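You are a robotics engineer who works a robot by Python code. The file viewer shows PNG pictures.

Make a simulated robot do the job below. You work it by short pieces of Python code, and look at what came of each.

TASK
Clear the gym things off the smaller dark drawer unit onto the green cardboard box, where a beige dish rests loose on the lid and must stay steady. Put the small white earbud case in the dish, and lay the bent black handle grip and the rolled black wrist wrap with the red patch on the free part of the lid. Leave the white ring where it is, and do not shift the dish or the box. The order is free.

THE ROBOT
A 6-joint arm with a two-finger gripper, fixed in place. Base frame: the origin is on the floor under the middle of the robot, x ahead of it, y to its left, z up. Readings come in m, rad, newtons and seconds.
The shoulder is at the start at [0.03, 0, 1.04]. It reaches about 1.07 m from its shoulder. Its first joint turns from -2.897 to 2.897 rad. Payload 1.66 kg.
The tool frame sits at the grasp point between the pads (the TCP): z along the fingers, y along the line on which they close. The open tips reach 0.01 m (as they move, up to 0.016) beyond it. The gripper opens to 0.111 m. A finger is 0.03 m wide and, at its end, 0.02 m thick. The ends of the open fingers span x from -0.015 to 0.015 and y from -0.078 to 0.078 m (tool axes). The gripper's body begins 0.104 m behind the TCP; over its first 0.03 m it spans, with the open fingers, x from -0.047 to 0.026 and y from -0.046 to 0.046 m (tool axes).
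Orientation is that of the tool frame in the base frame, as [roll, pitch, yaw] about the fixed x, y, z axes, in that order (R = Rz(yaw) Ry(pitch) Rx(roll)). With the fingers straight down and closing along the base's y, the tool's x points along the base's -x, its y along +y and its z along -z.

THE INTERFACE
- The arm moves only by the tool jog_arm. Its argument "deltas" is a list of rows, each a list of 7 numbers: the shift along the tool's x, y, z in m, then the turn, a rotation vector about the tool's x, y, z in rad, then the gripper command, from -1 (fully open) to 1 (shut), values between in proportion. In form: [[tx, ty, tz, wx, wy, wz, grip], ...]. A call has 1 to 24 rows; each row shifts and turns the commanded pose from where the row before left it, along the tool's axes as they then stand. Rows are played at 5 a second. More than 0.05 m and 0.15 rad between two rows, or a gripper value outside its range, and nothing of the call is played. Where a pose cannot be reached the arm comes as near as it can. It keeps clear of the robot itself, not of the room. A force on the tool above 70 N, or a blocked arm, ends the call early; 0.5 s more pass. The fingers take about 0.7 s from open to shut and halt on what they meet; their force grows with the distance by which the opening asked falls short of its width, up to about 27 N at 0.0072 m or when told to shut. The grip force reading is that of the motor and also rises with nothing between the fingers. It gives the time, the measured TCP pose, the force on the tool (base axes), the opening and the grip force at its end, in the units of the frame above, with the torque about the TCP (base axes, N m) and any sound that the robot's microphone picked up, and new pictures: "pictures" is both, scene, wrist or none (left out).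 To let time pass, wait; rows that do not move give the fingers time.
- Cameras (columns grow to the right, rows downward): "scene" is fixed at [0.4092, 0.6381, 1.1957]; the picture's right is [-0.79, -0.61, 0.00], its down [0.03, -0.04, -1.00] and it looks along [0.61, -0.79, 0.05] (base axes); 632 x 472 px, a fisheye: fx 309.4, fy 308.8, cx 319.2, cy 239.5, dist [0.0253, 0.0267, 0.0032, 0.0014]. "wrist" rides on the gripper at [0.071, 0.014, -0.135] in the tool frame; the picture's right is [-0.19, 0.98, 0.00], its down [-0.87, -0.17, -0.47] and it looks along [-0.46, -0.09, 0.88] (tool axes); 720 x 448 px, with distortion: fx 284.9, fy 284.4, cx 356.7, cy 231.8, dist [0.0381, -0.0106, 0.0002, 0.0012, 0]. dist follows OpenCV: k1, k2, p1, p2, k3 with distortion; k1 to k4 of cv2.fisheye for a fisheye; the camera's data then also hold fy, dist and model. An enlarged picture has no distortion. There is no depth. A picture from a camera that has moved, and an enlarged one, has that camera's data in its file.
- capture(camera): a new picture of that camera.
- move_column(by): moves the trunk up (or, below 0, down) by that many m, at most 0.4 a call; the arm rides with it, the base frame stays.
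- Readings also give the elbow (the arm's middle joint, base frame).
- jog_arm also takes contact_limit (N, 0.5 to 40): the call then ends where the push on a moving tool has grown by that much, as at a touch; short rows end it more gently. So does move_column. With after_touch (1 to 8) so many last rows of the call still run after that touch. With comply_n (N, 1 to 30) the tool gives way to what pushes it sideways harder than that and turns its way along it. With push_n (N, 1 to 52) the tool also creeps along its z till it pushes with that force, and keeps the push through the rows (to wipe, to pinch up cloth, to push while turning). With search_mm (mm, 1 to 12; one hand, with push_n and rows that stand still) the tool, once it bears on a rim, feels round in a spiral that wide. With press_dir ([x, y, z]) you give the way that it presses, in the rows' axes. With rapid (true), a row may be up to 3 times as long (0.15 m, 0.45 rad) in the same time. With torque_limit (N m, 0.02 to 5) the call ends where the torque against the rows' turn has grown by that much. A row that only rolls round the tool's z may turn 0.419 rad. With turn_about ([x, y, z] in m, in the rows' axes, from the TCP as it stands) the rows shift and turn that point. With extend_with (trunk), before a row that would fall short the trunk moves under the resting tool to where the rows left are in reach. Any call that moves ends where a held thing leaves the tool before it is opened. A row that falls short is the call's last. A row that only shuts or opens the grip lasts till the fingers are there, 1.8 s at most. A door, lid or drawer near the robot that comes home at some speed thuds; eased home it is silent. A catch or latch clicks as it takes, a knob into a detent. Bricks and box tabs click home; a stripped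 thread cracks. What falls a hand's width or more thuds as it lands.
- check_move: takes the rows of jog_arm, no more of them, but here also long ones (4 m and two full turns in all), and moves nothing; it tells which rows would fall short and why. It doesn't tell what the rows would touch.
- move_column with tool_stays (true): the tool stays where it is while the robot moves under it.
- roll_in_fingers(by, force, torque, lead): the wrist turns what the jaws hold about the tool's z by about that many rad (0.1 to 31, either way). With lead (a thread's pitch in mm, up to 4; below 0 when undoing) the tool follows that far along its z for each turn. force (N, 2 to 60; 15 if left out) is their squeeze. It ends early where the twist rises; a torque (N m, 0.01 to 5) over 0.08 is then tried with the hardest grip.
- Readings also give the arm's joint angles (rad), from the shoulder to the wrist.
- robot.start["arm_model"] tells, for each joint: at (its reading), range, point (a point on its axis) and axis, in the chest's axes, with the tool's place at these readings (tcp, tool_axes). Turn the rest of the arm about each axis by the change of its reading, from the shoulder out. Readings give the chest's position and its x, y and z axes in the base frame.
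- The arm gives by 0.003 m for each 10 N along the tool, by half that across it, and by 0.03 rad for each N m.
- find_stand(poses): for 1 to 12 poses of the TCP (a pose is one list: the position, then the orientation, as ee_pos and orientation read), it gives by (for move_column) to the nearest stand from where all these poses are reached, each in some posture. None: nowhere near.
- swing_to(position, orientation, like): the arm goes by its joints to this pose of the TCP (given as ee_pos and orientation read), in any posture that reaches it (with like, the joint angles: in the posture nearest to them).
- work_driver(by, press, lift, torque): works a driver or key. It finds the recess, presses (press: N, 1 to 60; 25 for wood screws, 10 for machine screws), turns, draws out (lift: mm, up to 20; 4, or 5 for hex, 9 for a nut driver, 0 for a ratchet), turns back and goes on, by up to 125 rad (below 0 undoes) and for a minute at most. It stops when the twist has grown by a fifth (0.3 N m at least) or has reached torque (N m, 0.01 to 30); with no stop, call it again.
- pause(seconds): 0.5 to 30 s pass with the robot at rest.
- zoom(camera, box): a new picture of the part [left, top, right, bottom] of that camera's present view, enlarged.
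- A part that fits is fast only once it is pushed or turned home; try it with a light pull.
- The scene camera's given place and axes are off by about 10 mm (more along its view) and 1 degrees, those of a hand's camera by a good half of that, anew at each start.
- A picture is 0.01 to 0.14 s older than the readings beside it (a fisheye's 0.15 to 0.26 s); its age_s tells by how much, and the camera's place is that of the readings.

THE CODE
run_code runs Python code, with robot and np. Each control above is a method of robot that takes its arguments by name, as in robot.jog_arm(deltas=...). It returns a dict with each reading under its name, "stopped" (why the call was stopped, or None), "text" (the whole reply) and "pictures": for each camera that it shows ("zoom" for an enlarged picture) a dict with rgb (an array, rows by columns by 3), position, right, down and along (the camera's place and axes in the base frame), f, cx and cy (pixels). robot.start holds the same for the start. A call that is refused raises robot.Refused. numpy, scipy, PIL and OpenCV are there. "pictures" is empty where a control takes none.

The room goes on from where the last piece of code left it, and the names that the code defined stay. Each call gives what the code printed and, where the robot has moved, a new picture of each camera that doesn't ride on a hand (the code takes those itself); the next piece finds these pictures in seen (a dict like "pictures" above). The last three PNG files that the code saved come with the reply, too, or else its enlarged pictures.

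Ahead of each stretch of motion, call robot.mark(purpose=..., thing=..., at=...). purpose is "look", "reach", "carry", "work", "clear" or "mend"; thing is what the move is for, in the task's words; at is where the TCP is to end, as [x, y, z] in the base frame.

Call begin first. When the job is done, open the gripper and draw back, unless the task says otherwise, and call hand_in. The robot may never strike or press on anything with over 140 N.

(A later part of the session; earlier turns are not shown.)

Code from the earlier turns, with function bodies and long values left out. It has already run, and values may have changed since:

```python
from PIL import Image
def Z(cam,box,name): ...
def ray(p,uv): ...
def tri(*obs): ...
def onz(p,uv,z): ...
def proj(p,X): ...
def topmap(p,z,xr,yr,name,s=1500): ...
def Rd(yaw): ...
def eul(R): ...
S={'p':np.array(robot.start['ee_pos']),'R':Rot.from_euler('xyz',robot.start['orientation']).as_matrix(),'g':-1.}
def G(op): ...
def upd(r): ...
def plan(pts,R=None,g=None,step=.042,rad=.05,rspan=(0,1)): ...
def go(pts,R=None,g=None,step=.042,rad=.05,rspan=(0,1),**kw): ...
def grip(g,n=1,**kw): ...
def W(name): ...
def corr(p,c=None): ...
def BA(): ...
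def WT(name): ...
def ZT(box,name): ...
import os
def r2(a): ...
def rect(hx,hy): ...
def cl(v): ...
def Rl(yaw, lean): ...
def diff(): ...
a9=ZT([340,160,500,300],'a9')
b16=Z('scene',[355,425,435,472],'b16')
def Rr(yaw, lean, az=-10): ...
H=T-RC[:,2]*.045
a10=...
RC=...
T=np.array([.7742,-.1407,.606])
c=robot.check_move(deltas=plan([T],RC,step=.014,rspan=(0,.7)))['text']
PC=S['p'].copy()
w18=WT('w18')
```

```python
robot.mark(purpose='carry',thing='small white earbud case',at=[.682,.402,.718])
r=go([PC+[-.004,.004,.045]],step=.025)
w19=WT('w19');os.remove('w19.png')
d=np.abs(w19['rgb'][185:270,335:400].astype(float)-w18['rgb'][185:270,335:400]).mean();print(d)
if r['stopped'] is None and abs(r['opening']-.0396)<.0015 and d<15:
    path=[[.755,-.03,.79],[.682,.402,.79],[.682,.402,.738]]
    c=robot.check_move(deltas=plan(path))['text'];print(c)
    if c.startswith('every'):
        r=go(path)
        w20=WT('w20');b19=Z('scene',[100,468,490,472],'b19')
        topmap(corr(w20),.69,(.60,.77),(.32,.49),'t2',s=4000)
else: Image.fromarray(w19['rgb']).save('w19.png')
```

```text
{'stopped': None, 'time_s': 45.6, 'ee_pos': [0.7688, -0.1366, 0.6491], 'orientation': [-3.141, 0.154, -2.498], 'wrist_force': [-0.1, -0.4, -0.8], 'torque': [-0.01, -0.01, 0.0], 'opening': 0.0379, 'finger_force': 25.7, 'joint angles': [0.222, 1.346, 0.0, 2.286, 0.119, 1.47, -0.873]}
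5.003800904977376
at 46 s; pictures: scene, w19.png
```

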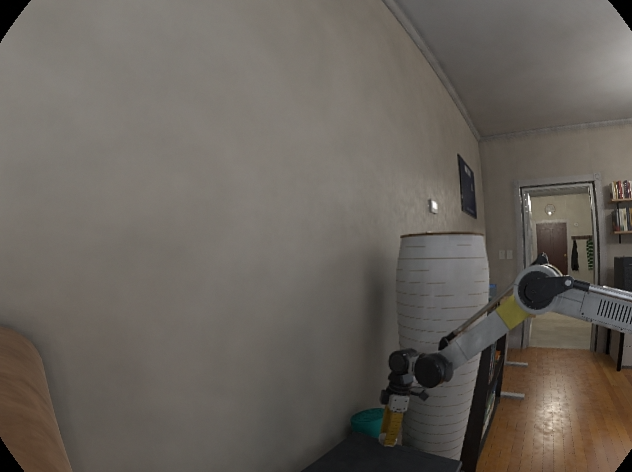

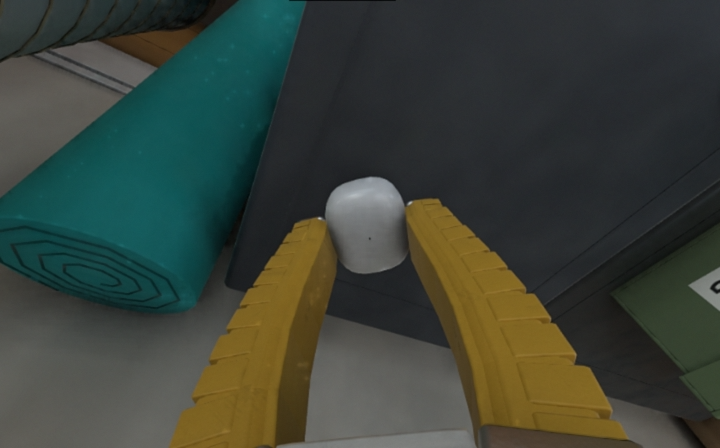

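```python
path=[[.755,-.03,.79],[.682,.402,.79],[.682,.402,.738]]
c=robot.check_move(deltas=plan(path))['text'];print(c)
if c.startswith('every'):
    r=go(path)
    w20=WT('w20');b19=Z('scene',[100,468,490,472],'b19')
    topmap(corr(w20),.69,(.60,.77),(.32,.49),'t2',s=4000)
```

```text
every row is in reach
{'stopped': None, 'time_s': 49.7, 'ee_pos': [0.6782, 0.4022, 0.7408], 'orientation': [-3.141, 0.156, -2.498], 'wrist_force': [-0.4, 0.1, 0.1], 'torque': [0.05, -0.02, 0.01], 'opening': 0.0379, 'finger_force': 25.8, 'joint angles': [-0.552, 1.161, 0.0, 2.189, 0.014, 1.415, -0.094]}
b19 {'position': array([0.4092, 0.6381, 1.1957]), 'right': array([-0.7888, -0.6147,  0.    ]), 'down': array([ 0.0329, -0.0422, -0.9986]), 'along': array([ 0.6138, -0.7876,  0.0535]), 'f': 357.7, 'cx': 366.5, 'cy': -37.6, 'age_s': 0.186} (632, 632, 3)
at 50 s; pictures: scene, w20.png, b19.png, t2.png
```

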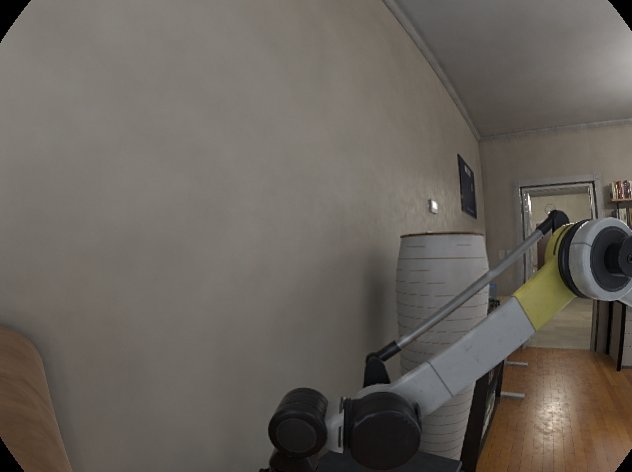

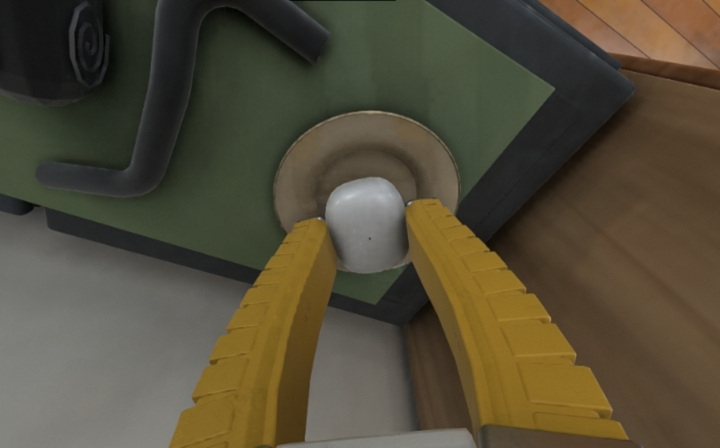

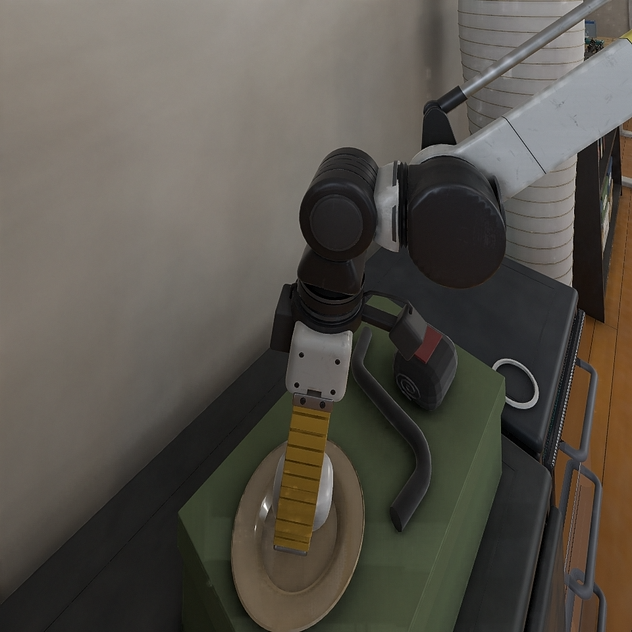

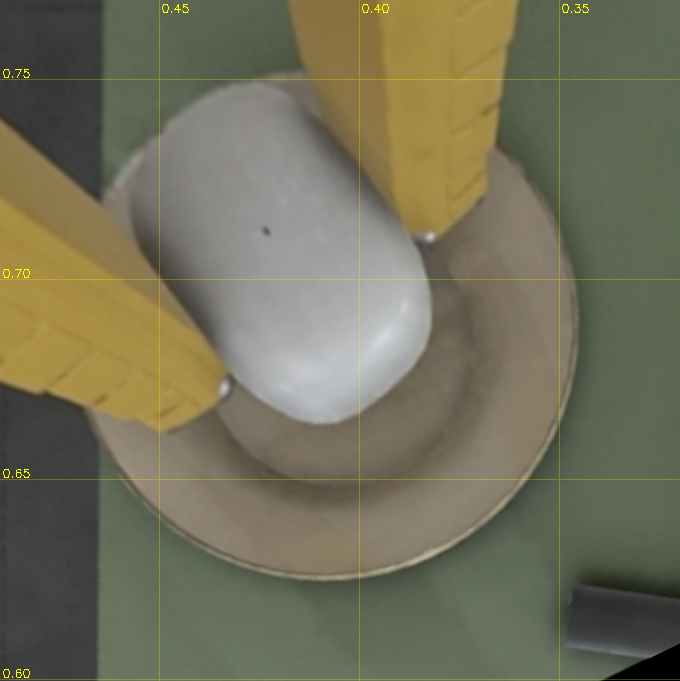

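```python
r=go([[.6812,.404,.718]],step=.004,contact_limit=2)
w21=WT('w21');a11=ZT([260,110,480,300],'a11')
topmap(corr(w21),.7005,(.60,.77),(.32,.49),'t2',s=4000)
```

```text
{'stopped': None, 'time_s': 51.8, 'ee_pos': [0.6838, 0.4055, 0.7182], 'orientation': [-3.141, 0.154, -2.498], 'wrist_force': [0.7, 0.0, -1.3], 'torque': [0.01, 0.02, 0.03], 'opening': 0.0379, 'finger_force': 25.3, 'joint angles': [-0.55, 1.216, 0.0, 2.204, 0.014, 1.415, -0.094]}
at 52 s; pictures: scene, w21.png, a11.png, t2.png
```

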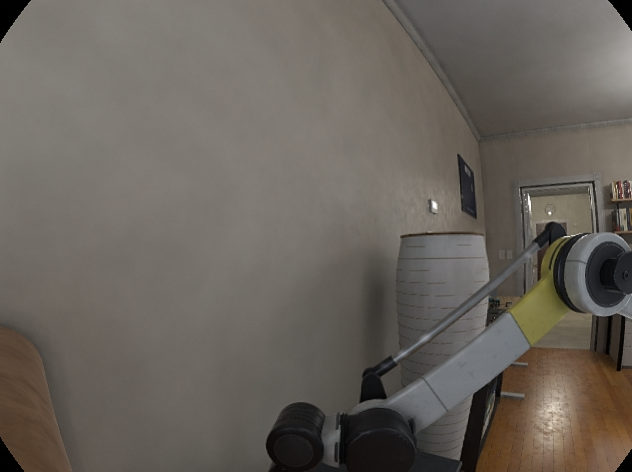

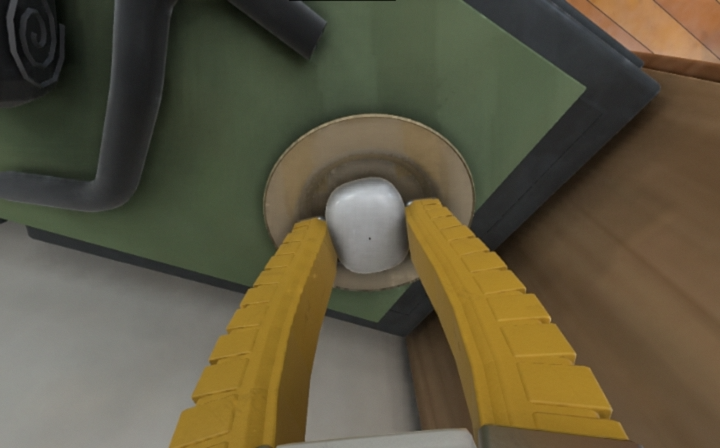

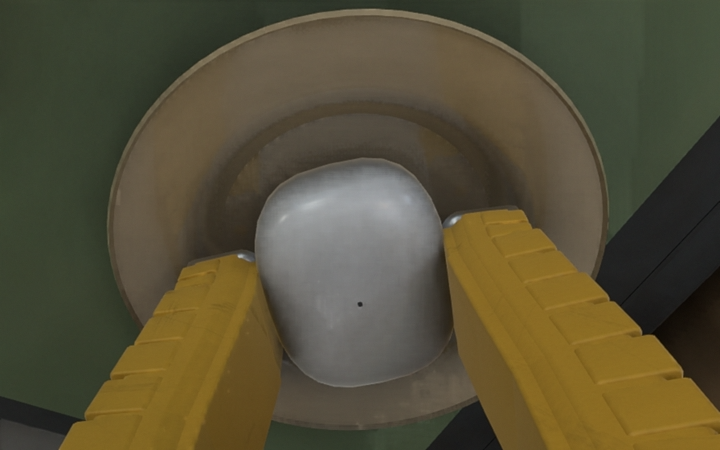

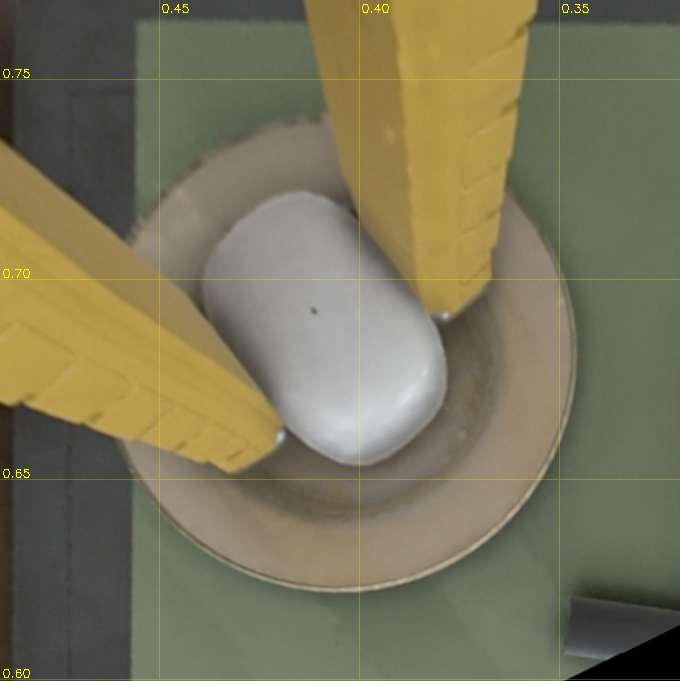

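```python
robot.mark(purpose='clear',thing='small white earbud case',at=[.60,.35,.85])
r=grip(G(.054))
w22=WT('w22')
```

```text
{'stopped': None, 'time_s': 52.5, 'ee_pos': [0.6839, 0.4056, 0.7181], 'orientation': [-3.141, 0.154, -2.498], 'wrist_force': [0.5, 0.7, -0.1], 'torque': [-0.03, -0.01, -0.01], 'opening': 0.0549, 'finger_force': 1.1, 'joint angles': [-0.55, 1.216, 0.0, 2.203, 0.014, 1.415, -0.094]}
at 53 s; pictures: scene, w22.png
```

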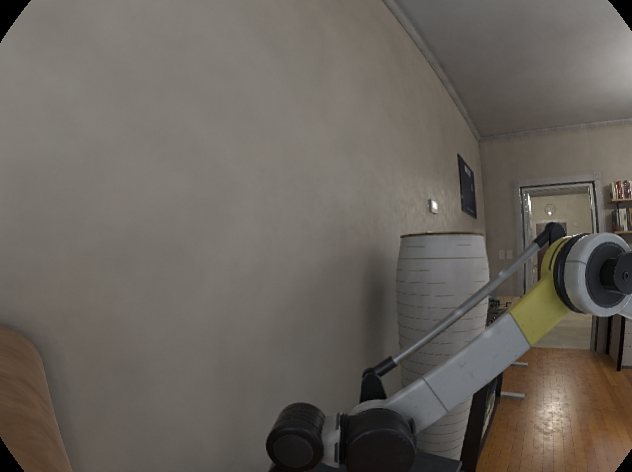

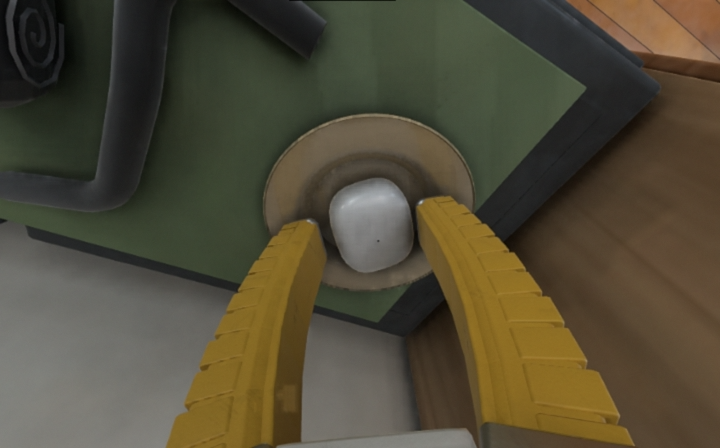

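```python
p=S['p'].copy();E=[.57,.30,.86]
rows=plan([p-S['R'][:,2]*.085,E],step=.034,rad=.035)
for x,d in zip(rows,np.cumsum([np.linalg.norm(x[:3]) for x in rows])):
    if d>.065:x[6]=-1.
c=robot.check_move(deltas=rows)['text'];print(c)
robot.mark(purpose='clear',thing='small white earbud case',at=E)
r=robot.jog_arm(deltas=rows);S['g']=-1.;upd(r)
w23=WT('w23')
b20=diff();os.remove('m2.png')
zf=Z('scene',[60,468,500,472],'zf')
```

```text
every row is in reach
{'stopped': None, 'time_s': 54.9, 'ee_pos': [0.5687, 0.2975, 0.8608], 'orientation': [-3.141, 0.153, -2.498], 'wrist_force': [-0.1, 0.1, 0.0], 'torque': [-0.01, 0.02, -0.04], 'opening': 0.1106, 'finger_force': 0.0, 'joint angles': [-0.497, 0.637, 0.0, 2.313, 0.021, 1.421, -0.15]}
b12 {'position': array([0.4092, 0.6381, 1.1957]), 'right': array([-0.7888, -0.6147,  0.    ]), 'down': array([ 0.0329, -0.0422, -0.9986]), 'along': array([ 0.6138, -0.7876,  0.0535]), 'f': 357.7, 'cx': 366.5, 'cy': -37.6, 'age_s': 0.187} (632, 632, 3)
zf {'position': array([0.4092, 0.6381, 1.1957]), 'right': array([-0.7888, -0.6147,  0.    ]), 'down': array([ 0.0329, -0.0422, -0.9986]), 'along': array([ 0.6138, -0.7876,  0.0535]), 'f': 299.9, 'cx': 393.2, 'cy': 5.6, 'age_s': 0.187} (632, 632, 3)
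at 55 s; pictures: scene, w23.png, d.png, zf.png
```

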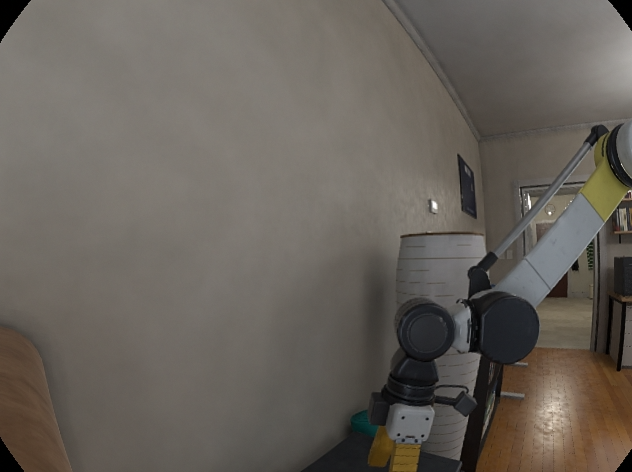

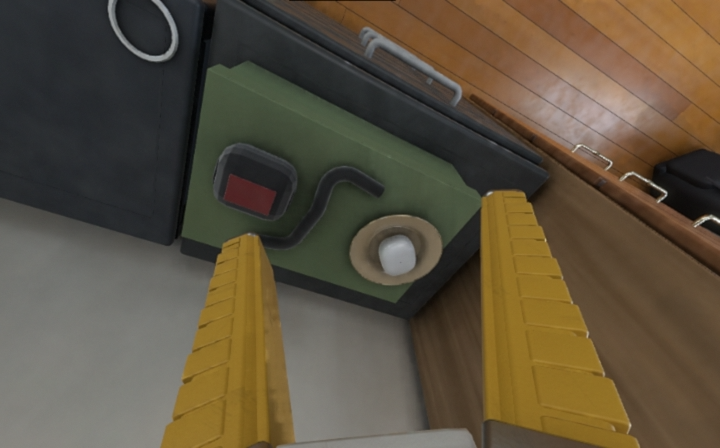

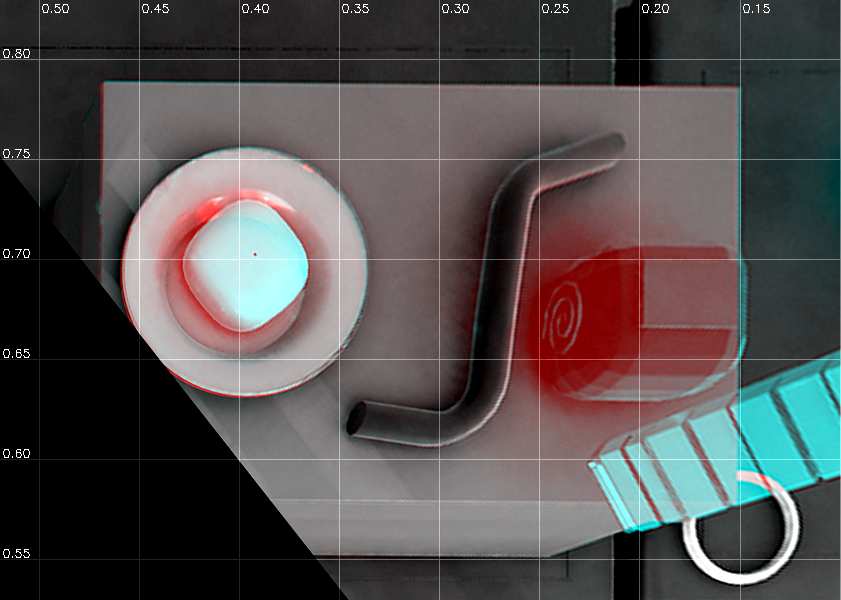

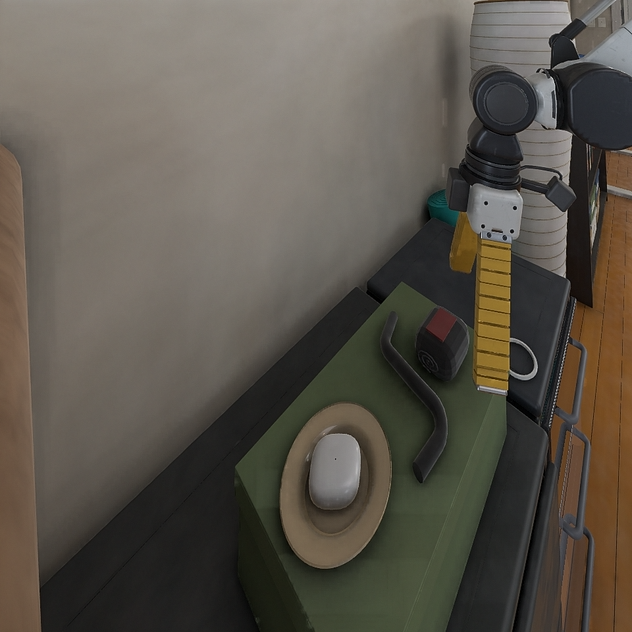

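Request:
hand_in()

```text
Handed in.
```

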